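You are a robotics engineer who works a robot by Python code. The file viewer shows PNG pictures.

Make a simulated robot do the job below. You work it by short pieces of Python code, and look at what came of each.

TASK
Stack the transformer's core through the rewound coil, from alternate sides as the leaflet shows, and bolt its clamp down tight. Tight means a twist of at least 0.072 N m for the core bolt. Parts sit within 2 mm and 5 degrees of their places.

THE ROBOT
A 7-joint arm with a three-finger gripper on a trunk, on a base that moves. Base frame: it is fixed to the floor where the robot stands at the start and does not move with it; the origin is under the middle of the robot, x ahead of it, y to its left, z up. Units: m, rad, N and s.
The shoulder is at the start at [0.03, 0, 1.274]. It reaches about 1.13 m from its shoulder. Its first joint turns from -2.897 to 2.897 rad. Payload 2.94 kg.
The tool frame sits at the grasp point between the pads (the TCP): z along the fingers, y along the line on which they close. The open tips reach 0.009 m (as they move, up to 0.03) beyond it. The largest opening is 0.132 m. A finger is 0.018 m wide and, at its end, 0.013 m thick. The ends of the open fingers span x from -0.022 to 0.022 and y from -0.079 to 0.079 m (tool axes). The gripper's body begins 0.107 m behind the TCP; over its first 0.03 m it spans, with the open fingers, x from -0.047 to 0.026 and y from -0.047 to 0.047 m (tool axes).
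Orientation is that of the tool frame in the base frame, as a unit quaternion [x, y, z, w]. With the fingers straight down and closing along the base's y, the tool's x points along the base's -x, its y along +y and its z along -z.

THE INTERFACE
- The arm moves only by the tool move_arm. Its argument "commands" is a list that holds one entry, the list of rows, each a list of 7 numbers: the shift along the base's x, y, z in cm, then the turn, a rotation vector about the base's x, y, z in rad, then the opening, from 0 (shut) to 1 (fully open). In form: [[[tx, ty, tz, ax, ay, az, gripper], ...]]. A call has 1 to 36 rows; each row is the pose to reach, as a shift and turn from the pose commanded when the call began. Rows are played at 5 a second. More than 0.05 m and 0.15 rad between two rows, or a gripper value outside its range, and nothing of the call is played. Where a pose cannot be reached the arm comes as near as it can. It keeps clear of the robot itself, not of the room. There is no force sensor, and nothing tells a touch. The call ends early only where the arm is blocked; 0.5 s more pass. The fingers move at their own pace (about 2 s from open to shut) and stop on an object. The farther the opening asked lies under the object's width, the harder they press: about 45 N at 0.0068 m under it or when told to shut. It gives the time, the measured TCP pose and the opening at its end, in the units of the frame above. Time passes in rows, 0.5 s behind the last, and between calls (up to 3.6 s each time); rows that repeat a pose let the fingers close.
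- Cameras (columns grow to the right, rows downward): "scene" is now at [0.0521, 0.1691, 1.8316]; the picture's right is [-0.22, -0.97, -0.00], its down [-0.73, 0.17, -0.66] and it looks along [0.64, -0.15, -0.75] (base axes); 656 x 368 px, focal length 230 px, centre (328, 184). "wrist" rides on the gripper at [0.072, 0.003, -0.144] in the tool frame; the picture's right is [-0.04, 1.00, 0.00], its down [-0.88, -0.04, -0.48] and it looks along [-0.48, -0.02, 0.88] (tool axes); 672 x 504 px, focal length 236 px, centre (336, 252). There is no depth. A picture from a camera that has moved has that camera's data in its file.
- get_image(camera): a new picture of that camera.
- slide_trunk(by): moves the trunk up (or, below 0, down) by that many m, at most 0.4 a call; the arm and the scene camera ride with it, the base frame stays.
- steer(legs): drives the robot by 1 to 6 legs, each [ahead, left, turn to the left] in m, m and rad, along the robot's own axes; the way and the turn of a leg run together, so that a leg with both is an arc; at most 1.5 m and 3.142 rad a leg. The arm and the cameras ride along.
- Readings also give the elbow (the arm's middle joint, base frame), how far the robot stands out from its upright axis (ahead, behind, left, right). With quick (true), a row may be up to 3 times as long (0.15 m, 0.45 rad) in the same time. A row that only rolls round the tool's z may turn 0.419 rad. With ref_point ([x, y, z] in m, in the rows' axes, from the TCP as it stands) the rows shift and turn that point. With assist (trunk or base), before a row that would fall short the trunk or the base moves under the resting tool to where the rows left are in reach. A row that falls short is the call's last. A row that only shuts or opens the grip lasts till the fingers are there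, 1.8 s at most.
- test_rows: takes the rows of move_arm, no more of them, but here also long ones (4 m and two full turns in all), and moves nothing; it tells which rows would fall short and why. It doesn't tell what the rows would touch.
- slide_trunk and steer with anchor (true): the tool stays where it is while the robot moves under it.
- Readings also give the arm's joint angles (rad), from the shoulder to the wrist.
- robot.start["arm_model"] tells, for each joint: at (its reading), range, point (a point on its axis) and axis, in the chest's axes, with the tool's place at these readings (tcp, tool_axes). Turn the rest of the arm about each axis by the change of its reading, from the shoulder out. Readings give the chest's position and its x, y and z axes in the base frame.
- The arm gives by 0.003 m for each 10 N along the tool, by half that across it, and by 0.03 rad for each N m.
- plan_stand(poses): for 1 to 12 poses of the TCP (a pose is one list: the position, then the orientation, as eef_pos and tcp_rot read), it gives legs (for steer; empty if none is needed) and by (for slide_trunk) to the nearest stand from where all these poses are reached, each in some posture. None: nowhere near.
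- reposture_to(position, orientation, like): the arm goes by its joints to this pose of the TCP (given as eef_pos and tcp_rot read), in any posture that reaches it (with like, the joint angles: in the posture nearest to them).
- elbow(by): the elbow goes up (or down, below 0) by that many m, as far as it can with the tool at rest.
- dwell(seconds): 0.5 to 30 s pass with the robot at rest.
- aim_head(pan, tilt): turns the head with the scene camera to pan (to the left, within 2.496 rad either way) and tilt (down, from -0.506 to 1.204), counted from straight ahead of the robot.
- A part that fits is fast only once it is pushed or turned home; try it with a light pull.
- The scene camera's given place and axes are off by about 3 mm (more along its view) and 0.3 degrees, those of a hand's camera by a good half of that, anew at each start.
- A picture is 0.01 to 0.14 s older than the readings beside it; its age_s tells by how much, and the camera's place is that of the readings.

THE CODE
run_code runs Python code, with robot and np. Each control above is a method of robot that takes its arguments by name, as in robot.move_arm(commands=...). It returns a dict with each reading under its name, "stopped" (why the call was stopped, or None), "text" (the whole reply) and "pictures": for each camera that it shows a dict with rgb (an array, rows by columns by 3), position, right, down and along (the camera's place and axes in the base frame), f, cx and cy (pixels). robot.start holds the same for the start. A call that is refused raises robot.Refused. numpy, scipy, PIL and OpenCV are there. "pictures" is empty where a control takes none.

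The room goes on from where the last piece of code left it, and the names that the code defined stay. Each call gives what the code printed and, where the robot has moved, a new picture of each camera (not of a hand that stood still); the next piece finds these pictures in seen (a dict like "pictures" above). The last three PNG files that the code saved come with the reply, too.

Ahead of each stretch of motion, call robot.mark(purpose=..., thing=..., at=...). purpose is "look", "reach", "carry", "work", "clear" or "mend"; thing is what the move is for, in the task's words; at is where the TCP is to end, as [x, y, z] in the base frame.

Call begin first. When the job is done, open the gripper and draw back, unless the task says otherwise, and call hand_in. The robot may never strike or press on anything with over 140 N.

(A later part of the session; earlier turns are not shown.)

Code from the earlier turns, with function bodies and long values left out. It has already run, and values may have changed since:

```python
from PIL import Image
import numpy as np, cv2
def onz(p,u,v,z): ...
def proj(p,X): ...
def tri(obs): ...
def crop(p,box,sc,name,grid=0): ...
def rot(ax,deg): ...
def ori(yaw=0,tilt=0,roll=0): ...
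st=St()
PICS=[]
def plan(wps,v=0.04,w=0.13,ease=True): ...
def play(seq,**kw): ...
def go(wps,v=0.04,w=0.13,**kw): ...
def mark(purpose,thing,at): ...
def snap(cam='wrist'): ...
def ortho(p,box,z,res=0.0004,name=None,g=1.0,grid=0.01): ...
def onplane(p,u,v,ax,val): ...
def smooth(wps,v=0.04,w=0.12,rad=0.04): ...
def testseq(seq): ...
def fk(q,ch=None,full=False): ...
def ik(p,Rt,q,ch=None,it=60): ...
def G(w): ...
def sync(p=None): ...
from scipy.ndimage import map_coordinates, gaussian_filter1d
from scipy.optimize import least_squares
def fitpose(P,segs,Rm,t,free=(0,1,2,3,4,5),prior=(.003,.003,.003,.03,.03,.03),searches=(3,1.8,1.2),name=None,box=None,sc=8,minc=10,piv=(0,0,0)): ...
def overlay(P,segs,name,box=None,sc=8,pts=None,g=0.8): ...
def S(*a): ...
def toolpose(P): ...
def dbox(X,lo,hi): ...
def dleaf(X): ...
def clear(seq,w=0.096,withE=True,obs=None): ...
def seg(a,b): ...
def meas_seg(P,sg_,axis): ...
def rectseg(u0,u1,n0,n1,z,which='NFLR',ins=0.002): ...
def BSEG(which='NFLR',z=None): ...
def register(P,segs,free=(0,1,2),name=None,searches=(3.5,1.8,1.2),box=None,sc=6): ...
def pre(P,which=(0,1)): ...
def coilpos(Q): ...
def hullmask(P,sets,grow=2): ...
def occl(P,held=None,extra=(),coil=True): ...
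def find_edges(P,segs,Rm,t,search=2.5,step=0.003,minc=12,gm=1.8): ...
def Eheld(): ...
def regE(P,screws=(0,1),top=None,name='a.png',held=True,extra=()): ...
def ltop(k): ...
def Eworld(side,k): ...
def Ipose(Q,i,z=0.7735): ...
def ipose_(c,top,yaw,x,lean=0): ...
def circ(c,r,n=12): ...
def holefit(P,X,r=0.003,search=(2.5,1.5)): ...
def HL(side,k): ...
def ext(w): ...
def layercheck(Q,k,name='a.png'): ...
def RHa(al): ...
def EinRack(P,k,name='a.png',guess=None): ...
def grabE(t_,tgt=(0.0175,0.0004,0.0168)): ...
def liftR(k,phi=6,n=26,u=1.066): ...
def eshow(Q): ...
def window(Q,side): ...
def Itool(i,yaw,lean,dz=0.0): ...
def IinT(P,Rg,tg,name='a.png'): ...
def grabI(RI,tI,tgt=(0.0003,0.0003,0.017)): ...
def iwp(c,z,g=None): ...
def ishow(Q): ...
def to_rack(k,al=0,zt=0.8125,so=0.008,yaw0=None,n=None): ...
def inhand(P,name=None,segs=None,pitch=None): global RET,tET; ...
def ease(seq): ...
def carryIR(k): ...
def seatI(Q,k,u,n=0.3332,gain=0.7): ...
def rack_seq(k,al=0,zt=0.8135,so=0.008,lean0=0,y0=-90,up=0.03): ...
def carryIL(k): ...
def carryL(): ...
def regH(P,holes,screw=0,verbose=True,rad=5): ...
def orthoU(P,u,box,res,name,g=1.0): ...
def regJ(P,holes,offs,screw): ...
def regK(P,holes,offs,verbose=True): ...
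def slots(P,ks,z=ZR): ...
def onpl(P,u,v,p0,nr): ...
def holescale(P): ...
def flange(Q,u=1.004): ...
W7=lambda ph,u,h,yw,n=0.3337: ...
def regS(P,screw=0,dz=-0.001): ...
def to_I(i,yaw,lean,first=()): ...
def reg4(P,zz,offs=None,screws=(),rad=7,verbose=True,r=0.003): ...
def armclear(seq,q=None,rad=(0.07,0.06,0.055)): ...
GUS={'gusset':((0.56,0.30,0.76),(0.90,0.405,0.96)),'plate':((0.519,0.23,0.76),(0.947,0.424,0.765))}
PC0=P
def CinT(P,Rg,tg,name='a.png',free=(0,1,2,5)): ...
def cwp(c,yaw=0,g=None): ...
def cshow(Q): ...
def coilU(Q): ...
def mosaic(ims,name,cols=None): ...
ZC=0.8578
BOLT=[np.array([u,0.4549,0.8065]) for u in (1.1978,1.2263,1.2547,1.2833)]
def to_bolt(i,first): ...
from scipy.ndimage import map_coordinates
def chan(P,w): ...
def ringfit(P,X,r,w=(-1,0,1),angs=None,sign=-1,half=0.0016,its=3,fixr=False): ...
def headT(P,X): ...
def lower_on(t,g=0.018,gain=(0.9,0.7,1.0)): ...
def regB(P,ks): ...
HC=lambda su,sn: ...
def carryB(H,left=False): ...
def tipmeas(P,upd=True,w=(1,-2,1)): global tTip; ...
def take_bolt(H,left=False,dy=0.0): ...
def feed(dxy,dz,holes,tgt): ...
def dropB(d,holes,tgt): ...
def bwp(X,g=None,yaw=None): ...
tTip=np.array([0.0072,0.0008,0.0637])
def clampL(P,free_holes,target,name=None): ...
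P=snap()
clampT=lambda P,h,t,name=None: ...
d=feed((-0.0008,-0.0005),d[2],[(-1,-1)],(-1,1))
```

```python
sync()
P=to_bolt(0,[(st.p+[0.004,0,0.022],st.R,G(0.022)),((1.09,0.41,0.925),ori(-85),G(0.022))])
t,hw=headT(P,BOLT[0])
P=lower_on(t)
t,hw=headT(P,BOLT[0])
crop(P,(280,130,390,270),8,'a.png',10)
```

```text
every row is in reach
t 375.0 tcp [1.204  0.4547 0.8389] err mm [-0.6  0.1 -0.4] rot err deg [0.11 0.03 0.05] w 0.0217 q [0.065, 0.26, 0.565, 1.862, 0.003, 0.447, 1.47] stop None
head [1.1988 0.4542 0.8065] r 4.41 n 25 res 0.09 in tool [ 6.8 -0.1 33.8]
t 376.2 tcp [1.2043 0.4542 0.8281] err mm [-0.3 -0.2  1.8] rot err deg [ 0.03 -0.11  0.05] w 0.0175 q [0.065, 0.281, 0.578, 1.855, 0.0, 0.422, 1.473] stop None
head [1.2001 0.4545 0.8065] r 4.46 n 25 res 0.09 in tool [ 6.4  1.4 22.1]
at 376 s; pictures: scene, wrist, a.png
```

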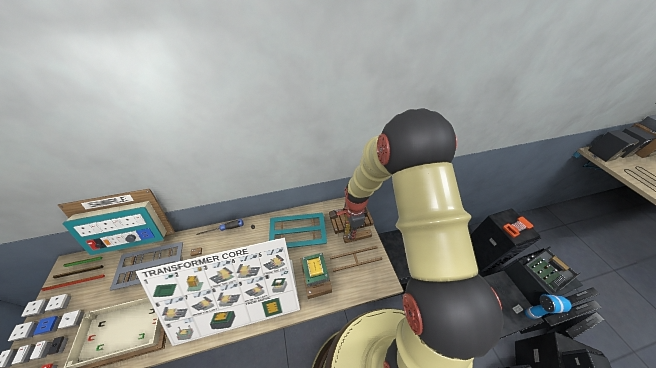

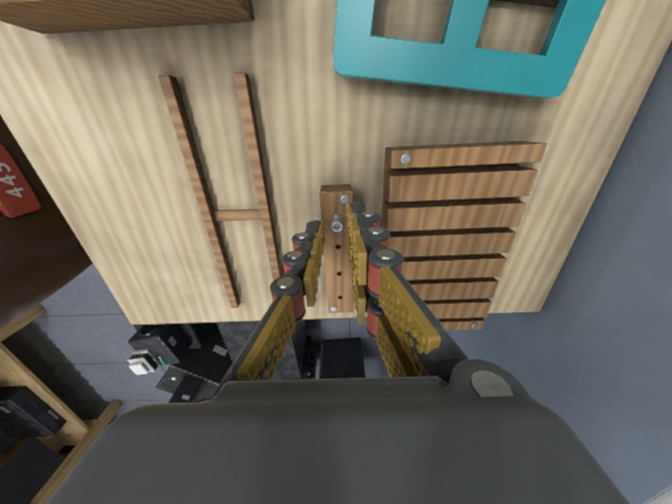

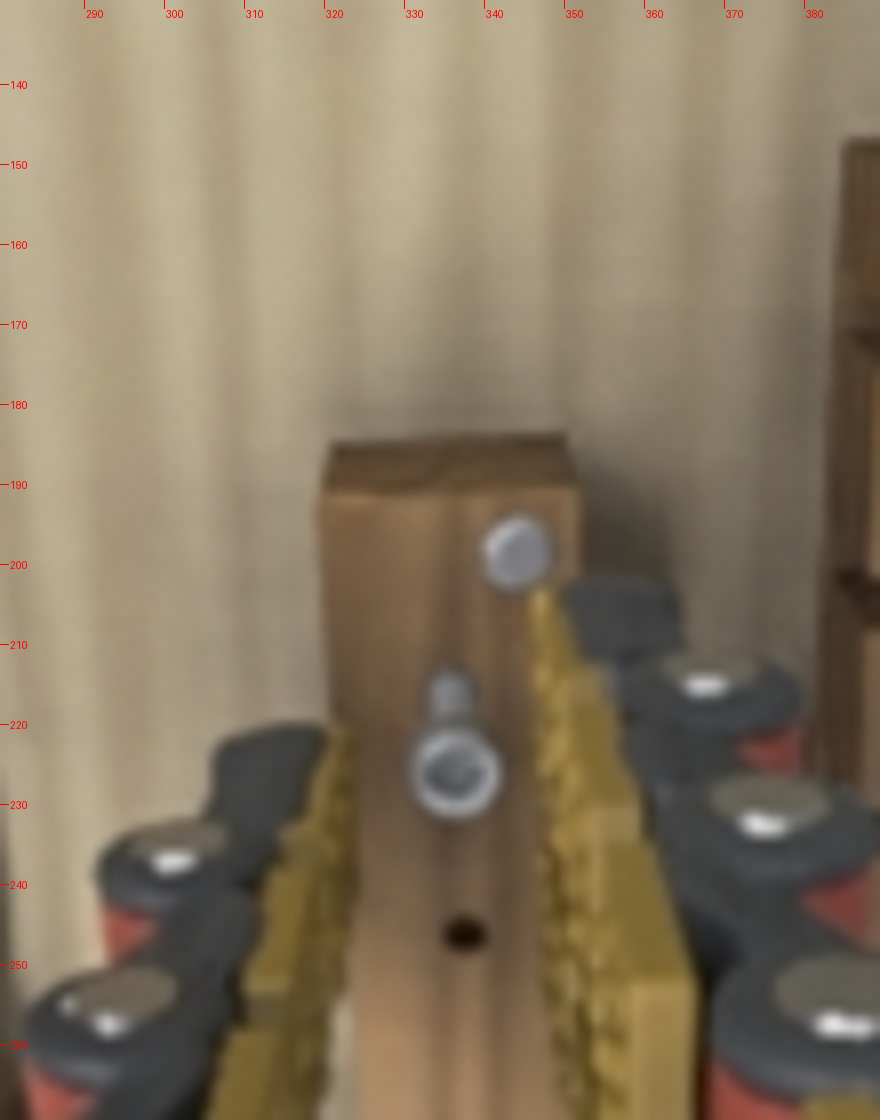

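```python
YB=-90;H=HC(-1,-1);tTip=np.array([0.0070,0.0003,0.0637])
go([(st.p+st.R@np.array([0.0,0.0007,0.0005]),None,G(0.012))])
P=take_bolt(H,True)
tipmeas(P);d=clampL(P,[],(-1,-1),'b.png');crop(P,(310,185,360,235),16,'a.png',5)
```

```text
t 377.0 tcp [1.2046 0.4549 0.8255] err mm [ 0.1 -0.2 -0.3] rot err deg [-0.11 -0.03  0.16] w 0.0117 q [0.063, 0.284, 0.578, 1.852, -0.003, 0.424, 1.478] stop None
t 378.1 tcp [1.2045 0.455  0.826 ] err mm [-0.   0.   0.2] rot err deg [-0.21  0.3   0.05] w 0.0087 q [0.066, 0.284, 0.578, 1.852, 0.014, 0.426, 1.457] stop None
every row is in reach
t 382.0 tcp [0.9999 0.2949 0.9264] err mm [-1.4  0.  -0.1] rot err deg [ 0.27 -0.52  0.05] w 0.0087 q [-0.513, -0.117, 0.548, 2.192, -0.017, 0.515, 2.065] stop None
sides [[-2.3, 2.2], [-2.2, 2.6], [-2.3, 2.0]] mid 0.03 end 4.20
fit n 50 rms 0.36 med 0.16 d mm [ 0.11  2.68 -0.92] deg [0.   0.   0.06]
hole [0.9948 0.2956 0.8569] tip [0.9952 0.2938 0.8629] hole-tip mm [-0.4  1.7 -6. ] [337.  205.5]
at 382 s; pictures: scene, wrist, b.png, a.png
```

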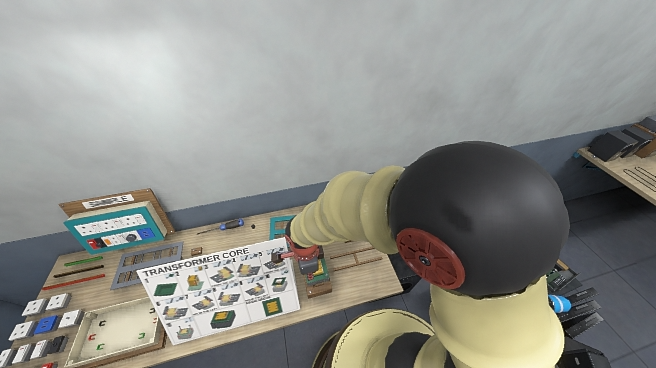

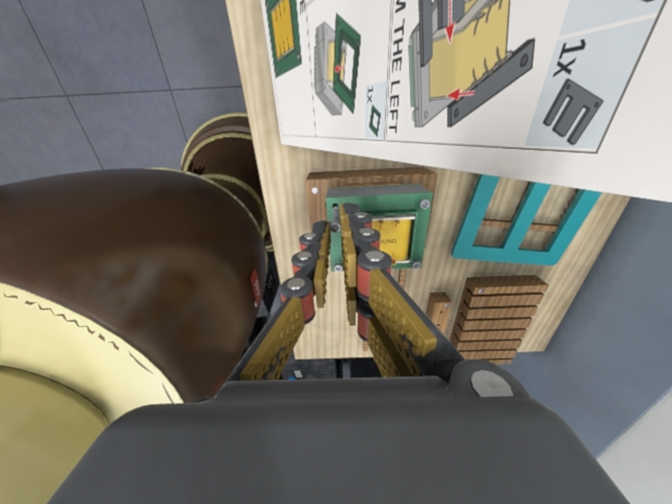

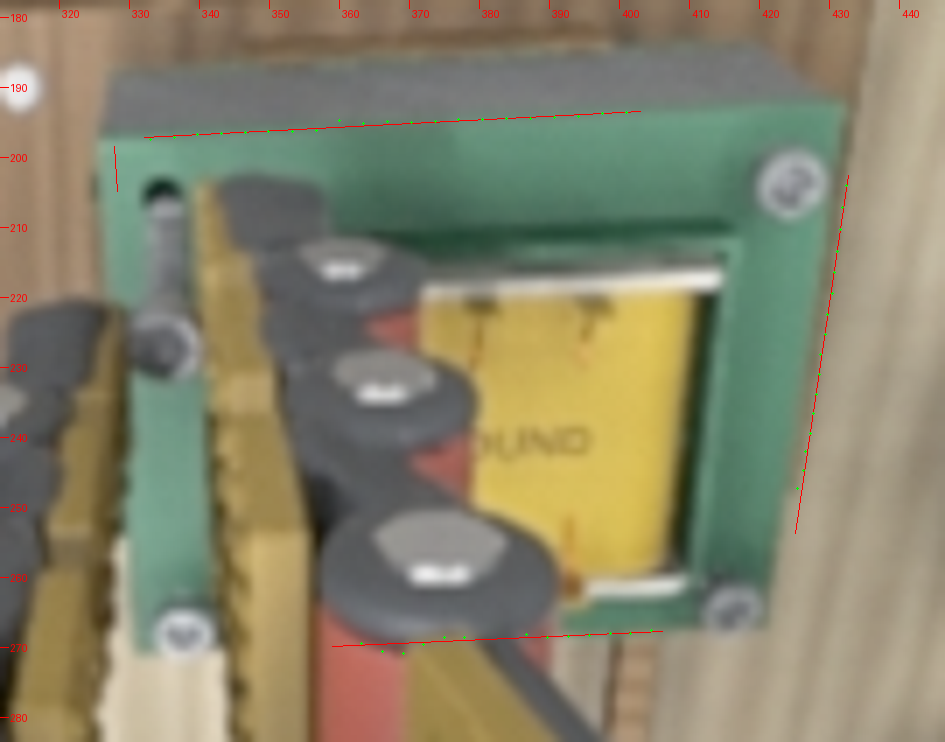

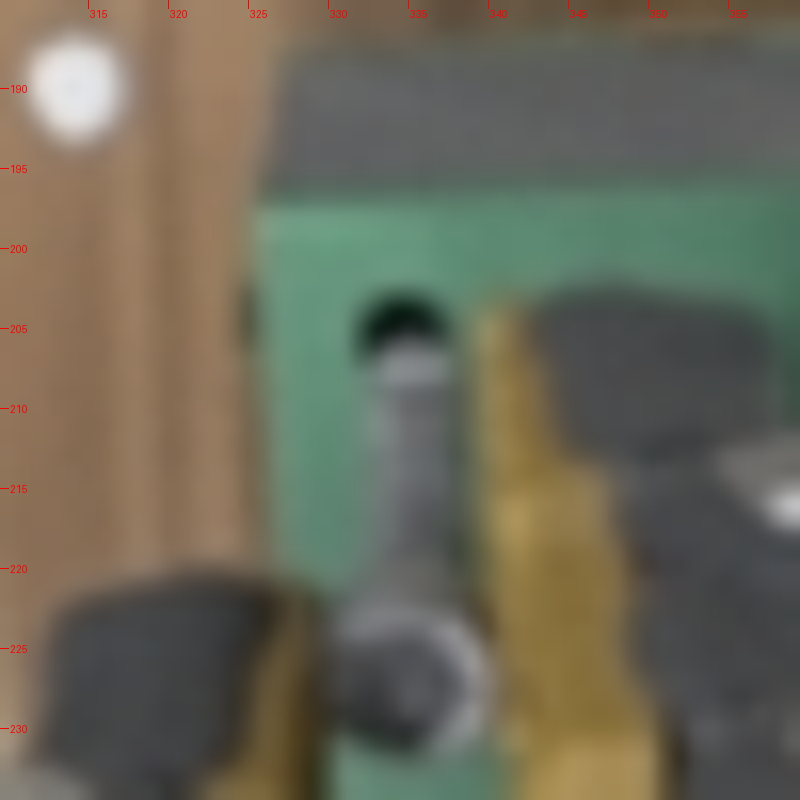

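```python
tTip=np.array([0.0069,0.0002,0.0637])
Q=regS(P,0,0.0);p,Rt=toolpose(Q);tip=p+Rt@tTip;Hh=onz(Q,334.6,205.6,ZC);d=Hh-tip;print(Hh,d*1000)
def clampT(P,h,t,name=None):
    Q=regS(P,0,0.0);p,Rt=toolpose(Q);dd=HW-(p+Rt@tTip);print('hole-tip',(dd*1000).round(1));return dd
HW=Hh+[-0.0002,0.0002,0]
d=feed((d[0]-0.0002,d[1]*0.8+0.0002),d[2],[],(-1,-1))
```

```text
[0.9942 0.293  0.8578] [-0.7935 -0.3707 -5.0609]
t 383.2 tcp [0.9991 0.2938 0.9143] err mm [-1.2 -1.  -1.1] rot err deg [ 0.27 -0.52  0.05] w 0.0087 q [-0.515, -0.099, 0.567, 2.187, -0.017, 0.483, 2.066] stop None
hole-tip [0.1 0.2 5.5]
at 383 s; pictures: scene, wrist, a.png
```

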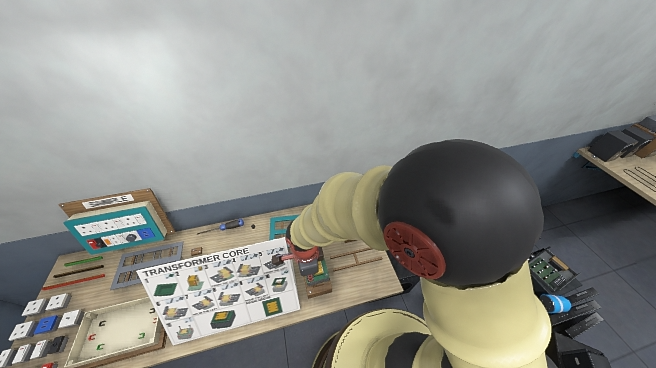

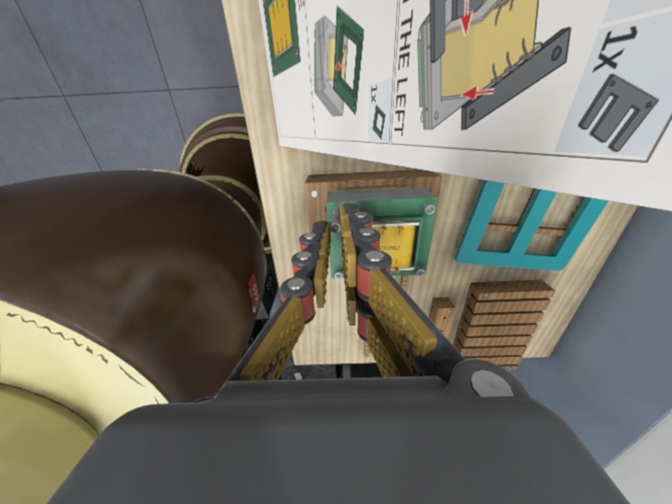

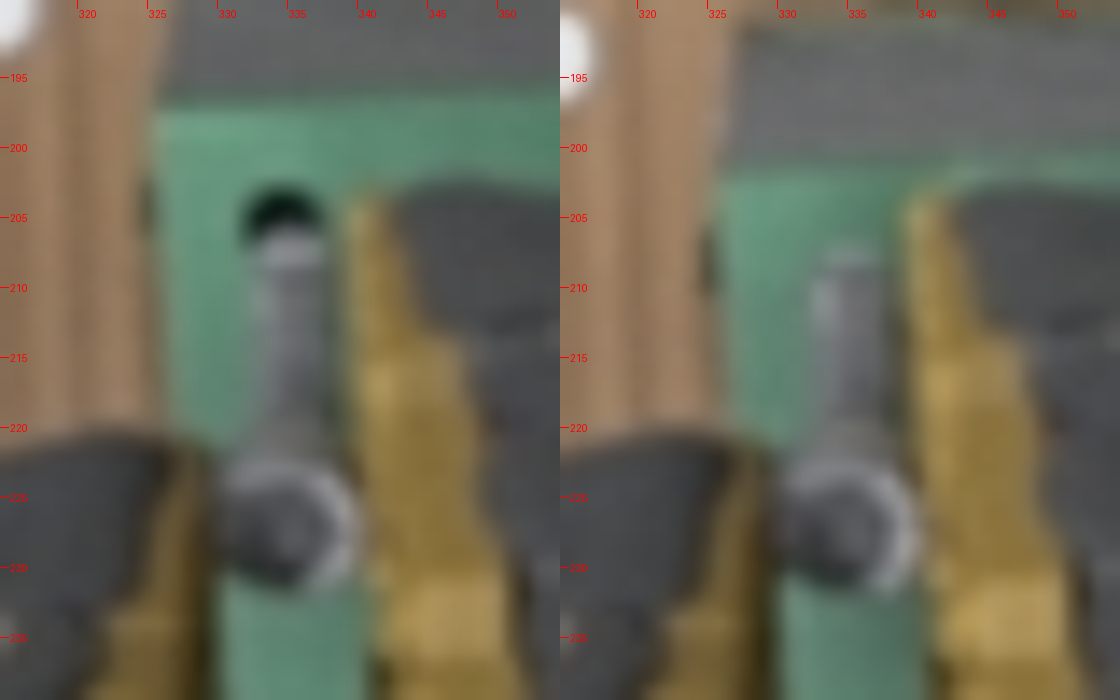

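```python
dropB(d+[0,0,0.001],[],(-1,-1))
PF=PICS[-1]
ims=[ortho(p,(0.53,0.60,0.80,0.70),0.775,0.00025,None,0.9) for p in (PICS[2],PICS[3],PC0,PICS[104])]
mosaic(ims,'b.png',1)
```

```text
t 384.0 tcp [1.0001 0.2947 0.9038] err mm [-0.3 -0.3 -0.3] rot err deg [ 0.27 -0.52  0.05] w 0.0087 q [-0.513, -0.082, 0.583, 2.182, -0.017, 0.454, 2.066] stop None
hole-tip [-0.8 -0.4 17.1]
t 384.8 tcp [0.9998 0.2944 0.9034] err mm [-0.6 -0.6 -0.7] rot err deg [ 0.16 -0.55  0.05] w 0.0146 q [-0.513, -0.08, 0.583, 2.18, -0.019, 0.456, 2.068] stop None
hole-tip [-0.3 -0.2 17.6]
0.0045 [334.8 216.4]
0.008 [334.8 217.9]
0.012 [334.8 219.7]
at 385 s; pictures: scene, wrist, a.png, b.png
```

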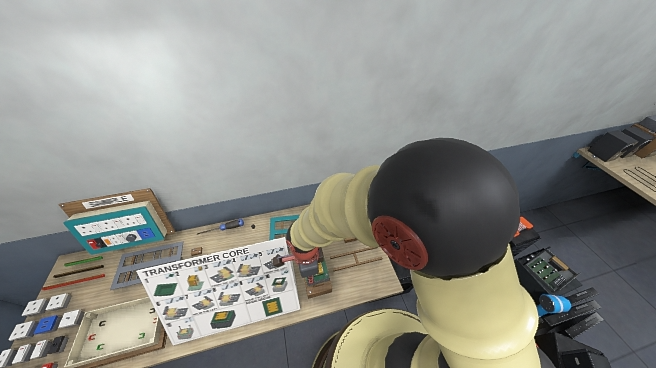

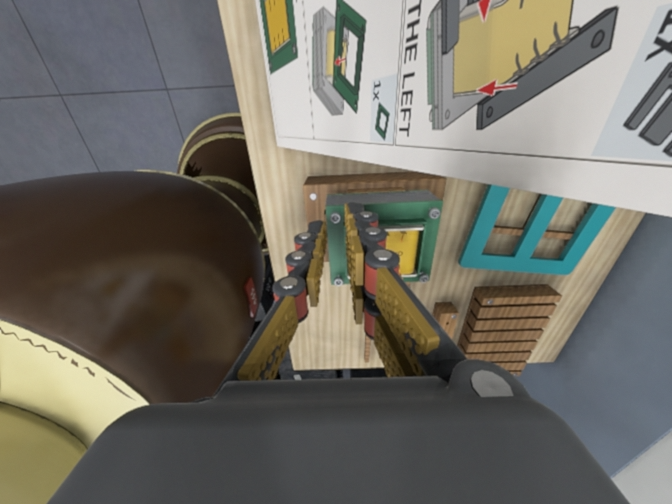

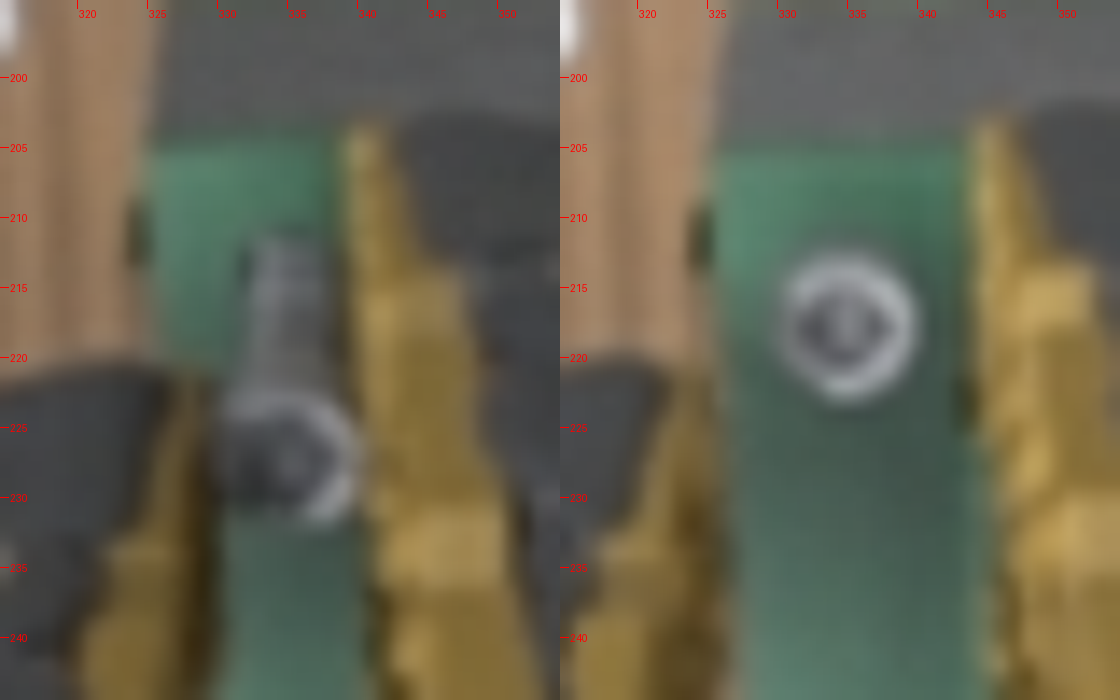

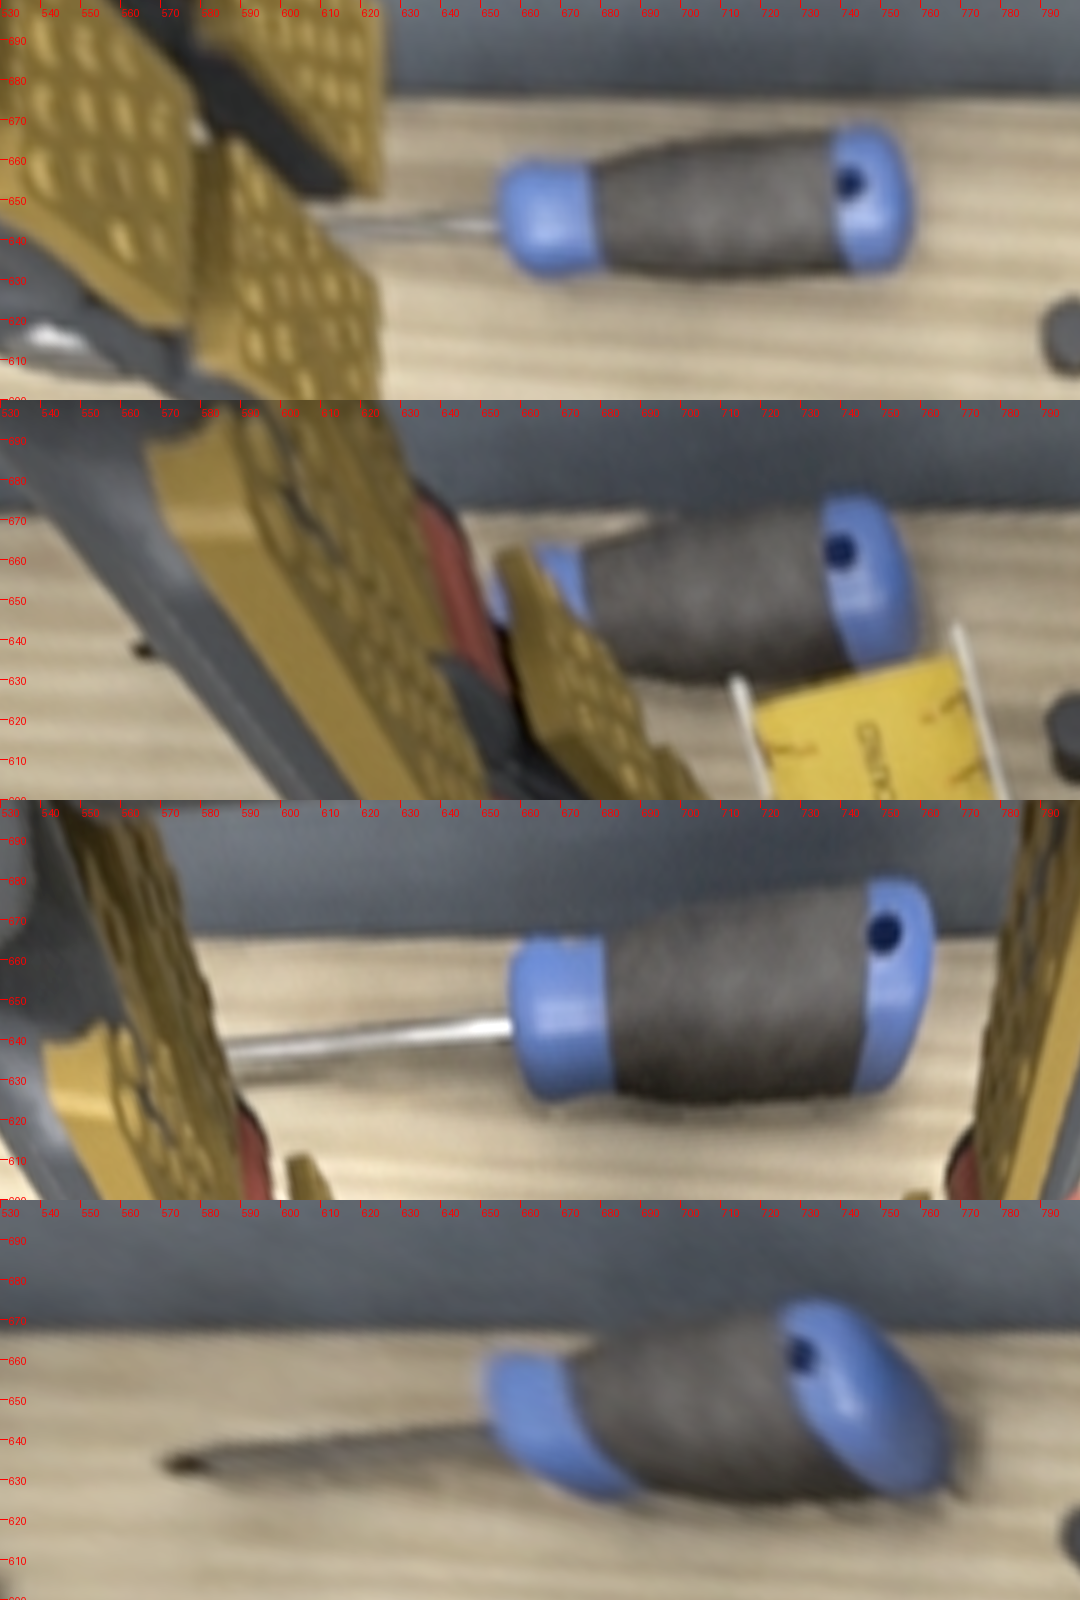

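```python
tipg=np.array([0.56,0.642,0.768]);L=[]
for i,p in enumerate(PICS):
    if p['rgb'].shape[1]!=672: continue
    if (tipg-p['position'])@p['along']<0.05: continue
    uv=proj(p,tipg);ub=proj(p,np.array([0.72,0.645,0.777]))
    if 10<ub[0]<660 and 10<ub[1]<375:
        x,y=ub.astype(int);pa=p['rgb'][max(0,y-30):y+30,max(0,x-40):x+40].astype(int);bl=((pa[...,2]>pa[...,0]+50)).sum()
        if bl>60: L.append(i);print(i,p['position'].round(3),uv.round(),ub.round(),bl)
```

```text
2 [0.79  0.445 1.168] [464. 236.] [379. 244.] 254
3 [0.817 0.437 1.029] [479. 319.] [374. 308.] 247
4 [0.817 0.437 1.029] [479. 319.] [374. 308.] 253
6 [0.78  0.499 1.008] [481. 292.] [359. 275.] 305
7 [0.779 0.5   0.965] [502. 317.] [363. 300.] 391
9 [1.024 0.262 1.04 ] [610. 357.] [521. 366.] 85
15 [1.013 0.3   1.262] [688.  12.] [589. 109.] 374
20 [1.476 0.533 0.969] [368. 183.] [374. 191.] 130
21 [1.047 0.335 1.092] [483.  88.] [512. 142.] 341
22 [1.027 0.335 1.039] [524.  11.] [559.  82.] 583
35 [1.449 0.551 0.885] [363. 160.] [369. 164.] 67
42 [1.082 0.33  1.042] [205. 381.] [170. 340.] 287
43 [1.081 0.332 0.998] [196. 402.] [156. 363.] 426
44 [1.084 0.332 0.99 ] [194. 409.] [152. 371.] 448
45 [1.112 0.288 1.076] [558. 293.] [498. 310.] 86
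46 [1.436 0.55  0.885] [364. 162.] [370. 167.] 144
47 [1.427 0.555 0.884] [362. 163.] [369. 167.] 167
48 [1.057 0.332 1.093] [483.  94.] [512. 147.] 338
49 [1.031 0.341 1.046] [513.  25.] [547.  93.] 534
50 [1.026 0.338 1.045] [521.  12.] [555.  83.] 653
59 [1.414 0.552 0.885] [363. 163.] [370. 168.] 232
60 [1.401 0.553 0.884] [363. 164.] [371. 168.] 241
67 [1.076 0.332 1.042] [203. 391.] [168. 349.] 323
68 [1.078 0.33  1.008] [194. 409.] [154. 367.] 427
69 [1.077 0.332 0.998] [191. 415.] [150. 374.] 458
70 [1.383 0.552 0.885] [366. 162.] [373. 167.] 327
71 [1.376 0.552 0.885] [366. 163.] [373. 169.] 346
72 [1.05  0.335 1.093] [486.  85.] [515. 140.] 385
73 [1.028 0.337 1.051] [515.  26.] [548.  95.] 548
83 [1.345 0.552 0.918] [365. 124.] [373. 133.] 394
84 [1.336 0.552 0.914] [365. 125.] [373. 134.] 426
88 [1.147 0.332 1.004] [210. 405.] [176. 373.] 243
89 [1.146 0.331 1.   ] [212. 396.] [177. 365.] 240
90 [1.147 0.332 1.   ] [212. 397.] [177. 367.] 197
93 [1.078 0.332 1.043] [204. 391.] [169. 348.] 305
94 [1.076 0.331 1.011] [196. 406.] [157. 364.] 427
95 [1.078 0.332 1.007] [195. 410.] [155. 369.] 420
96 [1.077 0.33  1.006] [194. 409.] [154. 368.] 458
97 [1.318 0.554 0.918] [368. 124.] [377. 135.] 365
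98 [1.31  0.552 0.914] [369. 124.] [378. 134.] 348
99 [1.386 0.553 0.939] [365. 128.] [373. 138.] 354
100 [1.387 0.553 0.936] [366. 129.] [374. 138.] 376
101 [1.385 0.554 0.933] [366. 126.] [373. 135.] 368
102 [1.405 0.553 0.888] [365. 163.] [372. 168.] 461
103 [1.402 0.553 0.884] [364. 162.] [371. 167.] 471
104 [1.053 0.334 1.092] [485.  84.] [514. 138.] 356
105 [1.017 0.337 1.054] [522.   9.] [554.  84.] 534
106 [0.982 0.337 1.053] [588. -85.] [603.  34.] 608
130 [0.695 0.437 0.957] [442. 340.] [299. 342.] 374
131 [0.698 0.433 0.937] [449. 358.] [297. 359.] 338
132 [0.695 0.433 0.938] [446. 355.] [295. 357.] 309
133 [1.022 0.259 1.061] [597. 351.] [511. 358.] 77
134 [1.022 0.263 1.05 ] [602. 354.] [514. 362.] 86
135 [1.022 0.261 1.045] [612. 359.] [521. 367.] 66
at 385 s; pictures: none, as the robot has not moved
```

```python
def sil(P,B,a,s,r,sg):
    c=B+a*s;v=c-P['position'];v-=a*(v@a);dist=np.linalg.norm(v);v/=dist;w=np.cross(a,v)*sg
    k=r/dist;return c+r*(w*np.sqrt(1-k*k)-v*k),w
ST=np.array([0.012,0.02,0.03,0.04,0.05,0.06,0.07,0.08,0.092])
def fit_handle(pics,x,its=3,half=0.004,off=True):
    for it in range(its):
        B=x[:3].copy();a=np.array([-1,x[3],x[4]]);a/=np.linalg.norm(a);ob=[]
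        for j,P in enumerate(pics):
            g=[gaussian_filter1d(gaussian_filter1d(P['rgb'][...,c].astype(float),0.5,0),0.5,1) for c in range(3)]
            for k,s in enumerate(ST):
                for sg in (-1,1):
                    X,w=sil(P,B,a,s,x[5+k],sg);t=np.arange(-half,half,0.0001);uv=proj(P,X+np.outer(t,w))
                    y=np.sqrt(sum(gaussian_filter1d(map_coordinates(gg,[uv[:,1],uv[:,0]],order=1),4,order=1)**2 for gg in g));i=np.argmax(y)
                    if 3<i<len(t)-3: ob.append((j,k,sg,uv[i]))
        def f(z):
            B=np.array([x[0],z[0],z[1]]);a=np.array([-1,z[2],z[3]]);a/=np.linalg.norm(a);r=[]
            for j,k,sg,uv in ob:
                X,w=sil(pics[j],B,a,ST[k],z[4+k],sg);u0=proj(pics[j],X);ta=proj(pics[j],X+a*0.001)-u0;nr=np.array([-ta[1],ta[0]])/np.linalg.norm(ta);r.append((uv-u0)@nr)
            return np.array(r)
        so=least_squares(f,x[1:],loss='soft_l1',f_scale=0.5,x_scale=1e-3);x=np.r_[x[0],so.x];half*=0.75
    print('n',len(ob),'med',np.median(np.abs(so.fun)).round(2),'B',x[:3],'dir',x[3:5],'r',(x[5:]*1000).round(1));return x
x0=np.r_[0.761,0.645,0.778,-0.01,-0.05,[.0165,.0168,.0168,.0165,.016,.015,.014,.013,.0135]]
xh=fit_handle([PICS[i] for i in (2,6,7,15,21,48,72,104,105,130,93,67,42)],x0)
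ims=[]
for i in (3,21,48,72,104,105):
    uv=proj(PICS[i],tipg).astype(int);ims.append(crop(PICS[i],(uv[0]-20,max(0,uv[1]-15),uv[0]+20,max(0,uv[1]-15)+35),9,'a.png',5))
mosaic(ims,'a.png',3)
```

```text
n 234 med 0.51 B [0.761  0.6517 0.7742] dir [-0.073  0.005] r [18.2 17.6 16.6 16.1 16.  15.5 14.6 12.9 14. ]
at 385 s; pictures: a.png
```

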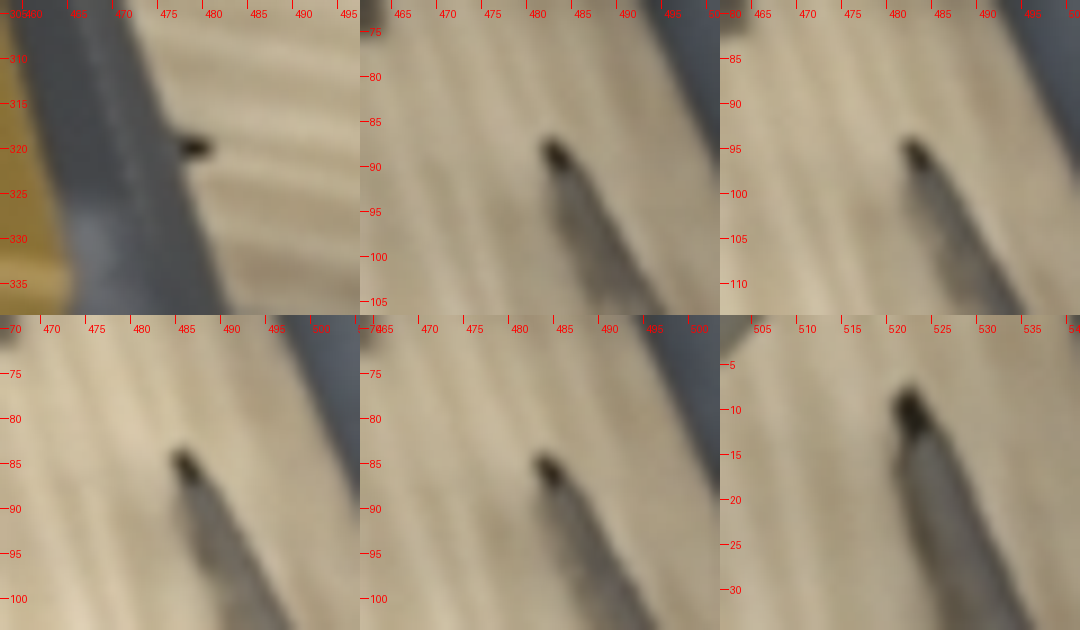

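```python
X,res=tri([(PICS[3],481.3,320.0),(PICS[21],482.3,86.7),(PICS[48],482.3,93.7),(PICS[72],485.2,83.3),(PICS[104],483.3,83.8),(PICS[105],522.3,7.2)]);print(X,res)
TIPW=X
ims=[crop(PICS[2],(345,222,435,267),8,'a.png',10),crop(PICS[7],(325,275,415,320),8,'a.png',10),crop(PICS[6],(325,252,415,297),8,'a.png',10),crop(PICS[103],(345,150,390,172),16,'a.png',5),crop(PICS[98],(352,120,397,142),16,'a.png',5),crop(PICS[105],(500,50,590,110),6,'a.png',10)]
mosaic(ims,'a.png',2)
```

```text
[0.5552 0.6427 0.7669] [array([-0.1, -0.2]), array([-0.1,  0.2]), array([-0.2, -0.2]), array([0.3, 0.2]), array([ 0.7, -0.8]), array([-0.8,  0.6])]
at 385 s; pictures: a.png
```

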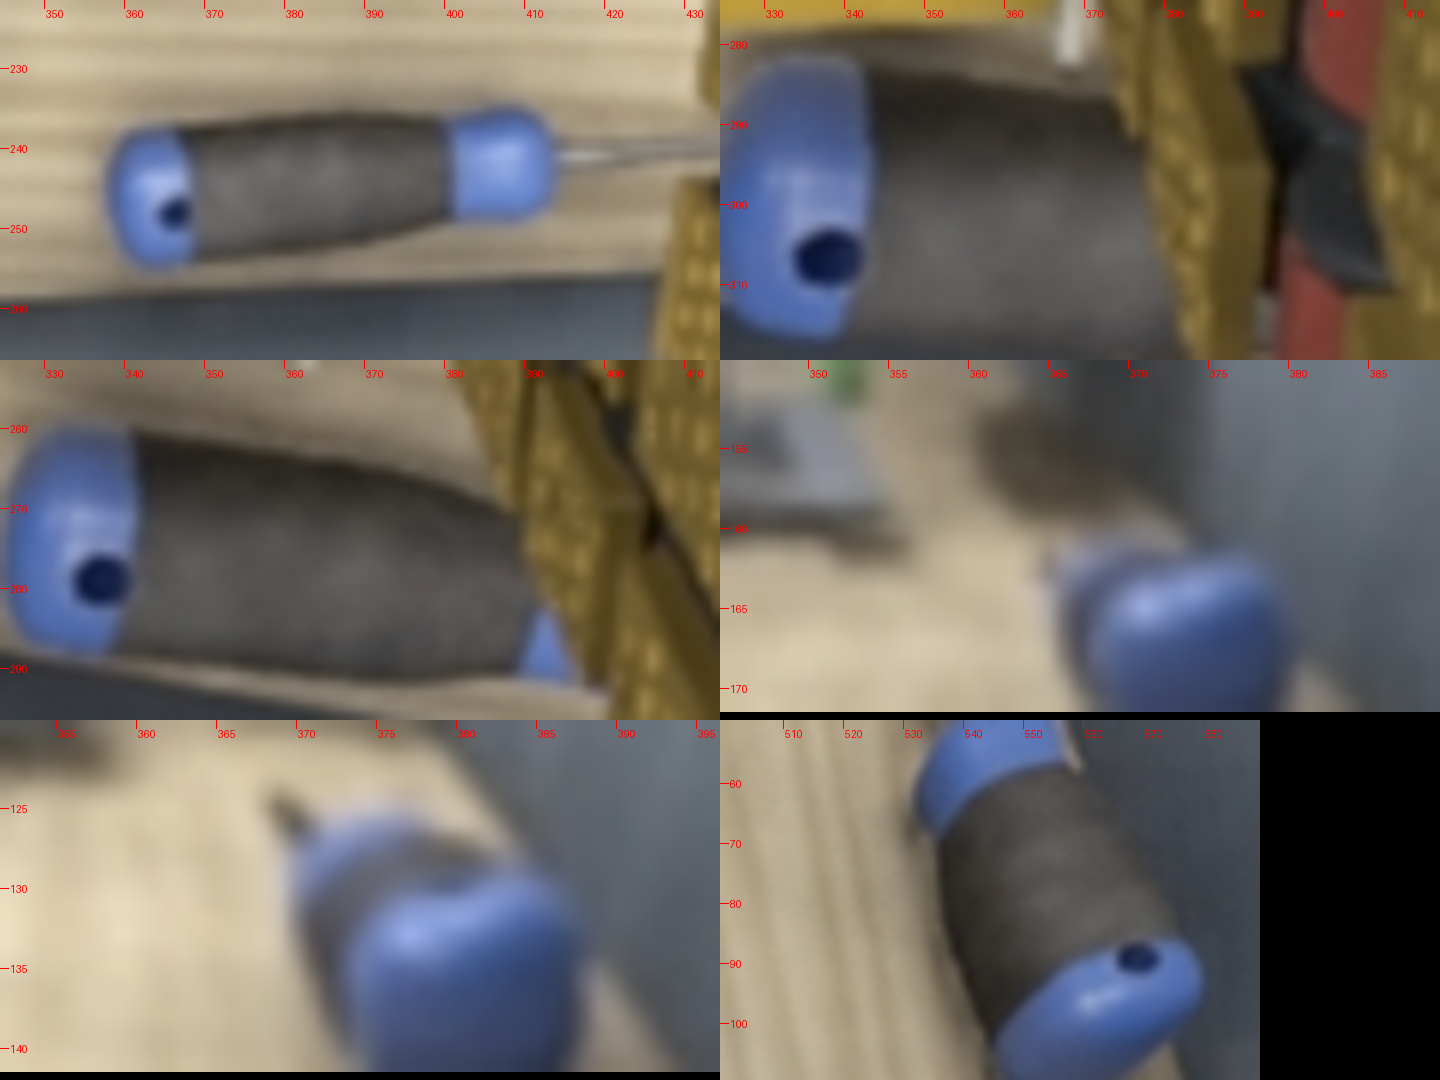

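```python
ims=[]
for i in (103,102,98,97,84,71):
    orthoU(PICS[i],0.752,(0.61,0.745,0.69,0.815),0.00018,'t.png',0.8);ims.append(Image.open('t.png').copy())
mosaic(ims,'a.png',3)
import os;os.remove('t.png')
```

```text
at 385 s; pictures: a.png
```

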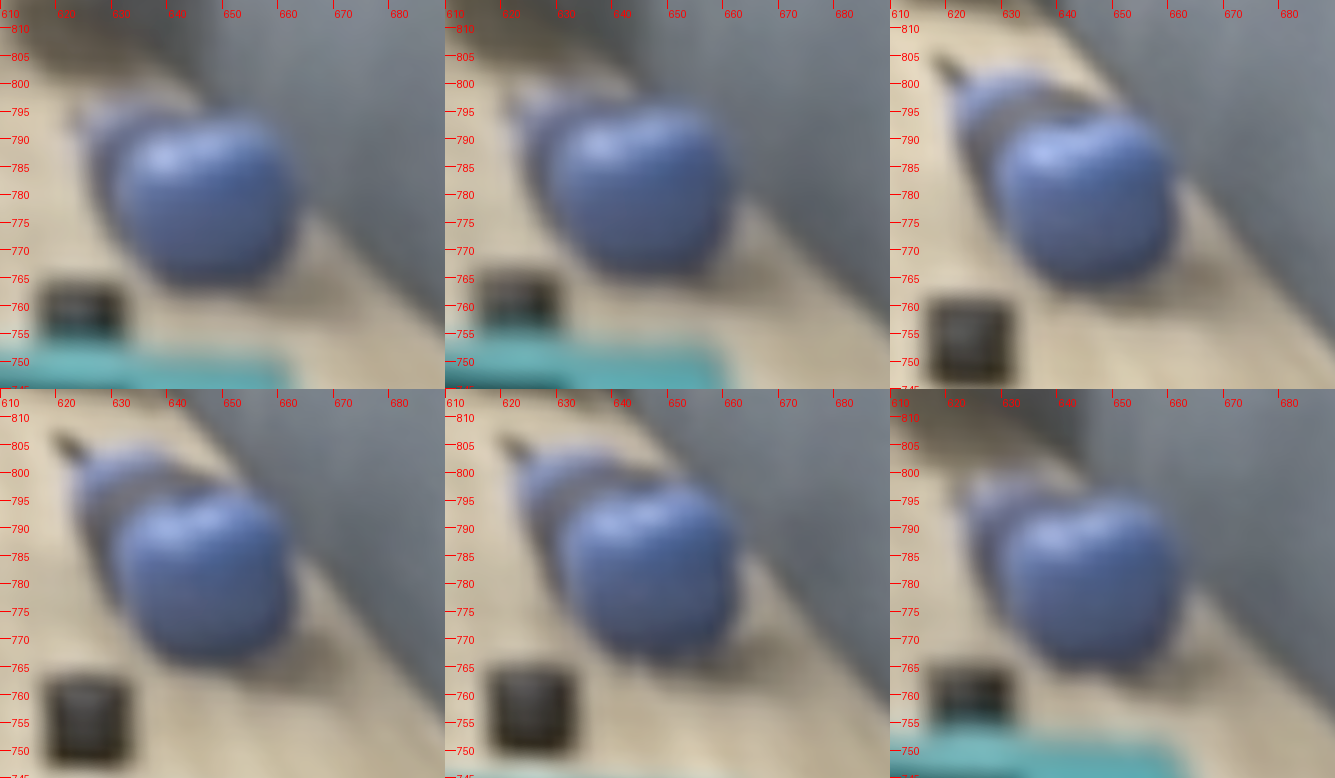

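```python
BUTT=np.array([0.761,0.6465,0.7775]);AXW=(TIPW-BUTT)/np.linalg.norm(TIPW-BUTT);LS=np.linalg.norm(TIPW-BUTT);print(AXW,LS)
S0=0.026;GW=BUTT+AXW*S0;GT=np.array([0,0.0004,0.0213])
RS=rot('z',1.0)@rot('x',10)@rot('y',25)@ori(-90);print(RS,np.degrees(np.arccos(RS[:,2]@AXW)))
pS=GW-RS@GT;print(pS)
WALL={'wall':((0,0.683,0.5),(2,1,2)),'bench':((0,.2,.7),(1.332,.69,.7605)),'knob':((.79,.606,.76),(.81,.626,.778)),'gusset':GUS['gusset']}
clear([(pS,RS,0)],0.039,False,WALL)
sync()
seq=ease(smooth([(st.p+[0.006,0,0.035],st.R,G(0.02)),((1.03,0.37,0.96),rot('y',4)@ori(-90),G(0.04)),((0.985,0.50,0.96),rot('x',3)@rot('y',12)@ori(-90),G(0.04)),(pS-RS[:,2]*0.11+[0,-0.012,0],RS,G(0.04)),(pS-RS[:,2]*0.04,RS,G(0.04))],v=0.036,w=0.13,rad=0.025))
clear(seq,0.04,False,WALL);testseq(seq);qs=armclear(seq)
for yw in (150,0,-120):
    q,e=ik(np.array([1.0,0.33,1.068]),ori(yw),np.array([-0.4,-0.1,0.4,2.0,0,0.7,0.36-np.radians(yw)]));print(q.round(2),e,fk(q,None,True)[2][3].round(2))
```

```text
[-0.9985 -0.0185 -0.0513] 0.20614332307892078
[[-0.9049 -0.0172 -0.4253]
 [-0.0892  0.9847  0.15  ]
 [ 0.4162  0.1736 -0.8925]] 62.114058276179314
[0.7441 0.6424 0.7951]
{'single-bench': np.float64(-1.5), 'pair-wall': np.float64(-1.3), 'pair-bench': np.float64(2.1), 'palm-wall': np.float64(6.1), 'wrist-wall': np.float64(23.1)}
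{'pair-coil': np.float64(24.4), 'pair-wall': np.float64(4.2), 'palm-wall': np.float64(12.1)}
every row is in reach
arm-leaf 87 arm-wall 16 q end [-0.46  0.7   0.47  1.24  0.73  0.52  1.34] j6 min 0.52
[-0.45 -0.2   0.36  2.08  0.    0.9  -2.2 ] 1.6801632911009284e-05 [1.14 0.01 1.56]
[-0.45 -0.2   0.36  2.08  0.    0.9   0.42] 1.6920306373222945e-05 [1.14 0.01 1.56]
[-0.45 -0.2   0.36  2.08  0.    0.9   2.51] 1.6835017024410206e-05 [1.14 0.01 1.56]
at 385 s; pictures: scene, wrist
```

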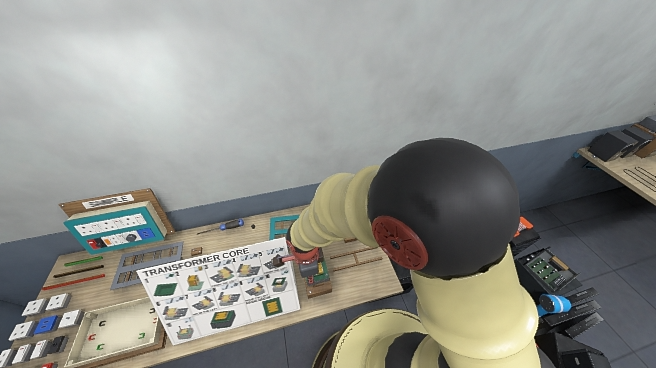

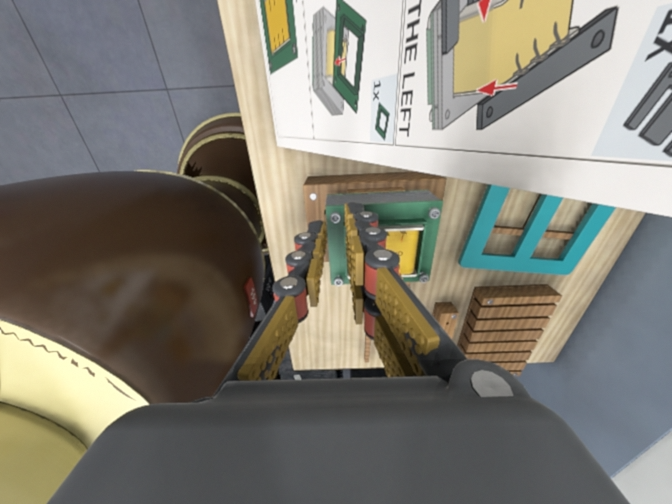

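```python
def wall_line(P,u0,u1,zg,half=0.06):
    out=[]
    for u in np.linspace(u0,u1,5):
        zs=np.arange(zg-half,zg+half,0.0005);X=np.stack([np.full_like(zs,u),np.full_like(zs,0.69),zs],1);uv=proj(P,X)
        if uv.min()<2 or uv[:,0].max()>P['rgb'].shape[1]-2 or uv[:,1].max()>P['rgb'].shape[0]-2: continue
        y=gaussian_filter1d(map_coordinates(P['rgb'].astype(float).mean(2),[uv[:,1],uv[:,0]],order=1),4,order=1);out.append(zs[np.argmax(y)])
    return np.array(out)
print(onplane(PICS[103],560,116,1,0.69))
zg=onplane(PICS[103],560,116,1,0.69)[2]
rows=[]
for i,(u0,u1) in {103:(1.0,1.2),98:(0.95,1.15),84:(0.95,1.15),71:(1.0,1.2),104:(0.75,0.9),72:(0.75,0.9),48:(0.75,0.9),133:(0.95,1.2),135:(1.1,1.2)}.items():
    zs=wall_line(PICS[i],u0,u1,zg);c=PICS[i]['position']
    if len(zs): sl=(np.median(zs)-c[2])/(0.69-c[1]);print(i,c.round(3),zs.round(4),sl);rows.append((sl,np.median(zs)))
rows=np.array(rows);A=np.c_[np.ones(len(rows)),-rows[:,0]];print(np.linalg.lstsq(A,rows[:,1],rcond=None)[0])
```

```text
[1.2343 0.69   0.883 ]
103 [1.402 0.553 0.884] [0.8985 0.8985 0.8985 0.8985 0.8985] 0.10333199872094075
98 [1.31  0.552 0.914] [0.899 0.899] -0.10749004516640256
84 [1.336 0.552 0.914] [0.9015 0.9015 0.901 ] -0.09170109523797196
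71 [1.376 0.552 0.885] [0.9 0.9 0.9 0.9] 0.10716933269792274
48 [1.057 0.332 1.093] [0.8995] -0.5396113468782934
133 [1.022 0.259 1.061] [0.839  0.8365 0.8325 0.8355 0.8355] -0.5233436892833668
[ 0.8982 -0.0527]
at 385 s; pictures: none, as the robot has not moved
```

```python
WALL['wall']=((0,0.688,0.5),(2,1,2))
GT=np.array([0,0.0004,0.0222]);RS=rot('z',1.0)@rot('x',10.5)@rot('y',23)@ori(-90);pS=GW-RS@GT
clear([(pS,RS,0)],0.038,False,WALL)
mark("reach","screwdriver",pS)
seq=ease(smooth([(st.p+[0.006,0,0.035],st.R,G(0.02)),((1.03,0.37,0.96),rot('y',4)@ori(-90),G(0.04)),((0.985,0.50,0.96),rot('x',3)@rot('y',12)@ori(-90),G(0.04)),(pS-RS[:,2]*0.11+[0,-0.012,0],RS,G(0.04)),(pS-RS[:,2]*0.032,RS,G(0.04))],v=0.036,w=0.13,rad=0.025))
assert testseq(seq)
play(seq);P=snap();PS0=P
def drv_overlay(P,B,a,name,box=None,sc=5):
    rs=[(0.006,.0135),(0.012,.0158),(0.03,.0155),(0.05,.015),(0.07,.0133),(0.08,.0118),(0.092,.0128),(0.102,.009)]
    sg_=[(B,B+a*LS)]
    for sg in (-1,1):
        pts=[sil(P,B,a,s,r_,sg)[0] for s,r_ in rs];sg_+=list(zip(pts[:-1],pts[1:]))
    overlay(P,sg_,name,box,sc)
drv_overlay(P,BUTT,AXW,'a.png',(270,30,410,260))
```

```text
{'single-bench': np.float64(-0.7), 'pair-wall': np.float64(4.6), 'pair-bench': np.float64(3.6), 'palm-wall': np.float64(12.9)}
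every row is in reach
t 388.8 tcp [0.7543 0.6373 0.8239] err mm [-2.   0.4 -1.2] rot err deg [-0.35 -0.    0.07] w 0.0397 q [-0.485, 0.693, 0.468, 1.244, 0.661, 0.487, 1.419] stop None
at 389 s; pictures: scene, wrist, a.png
```

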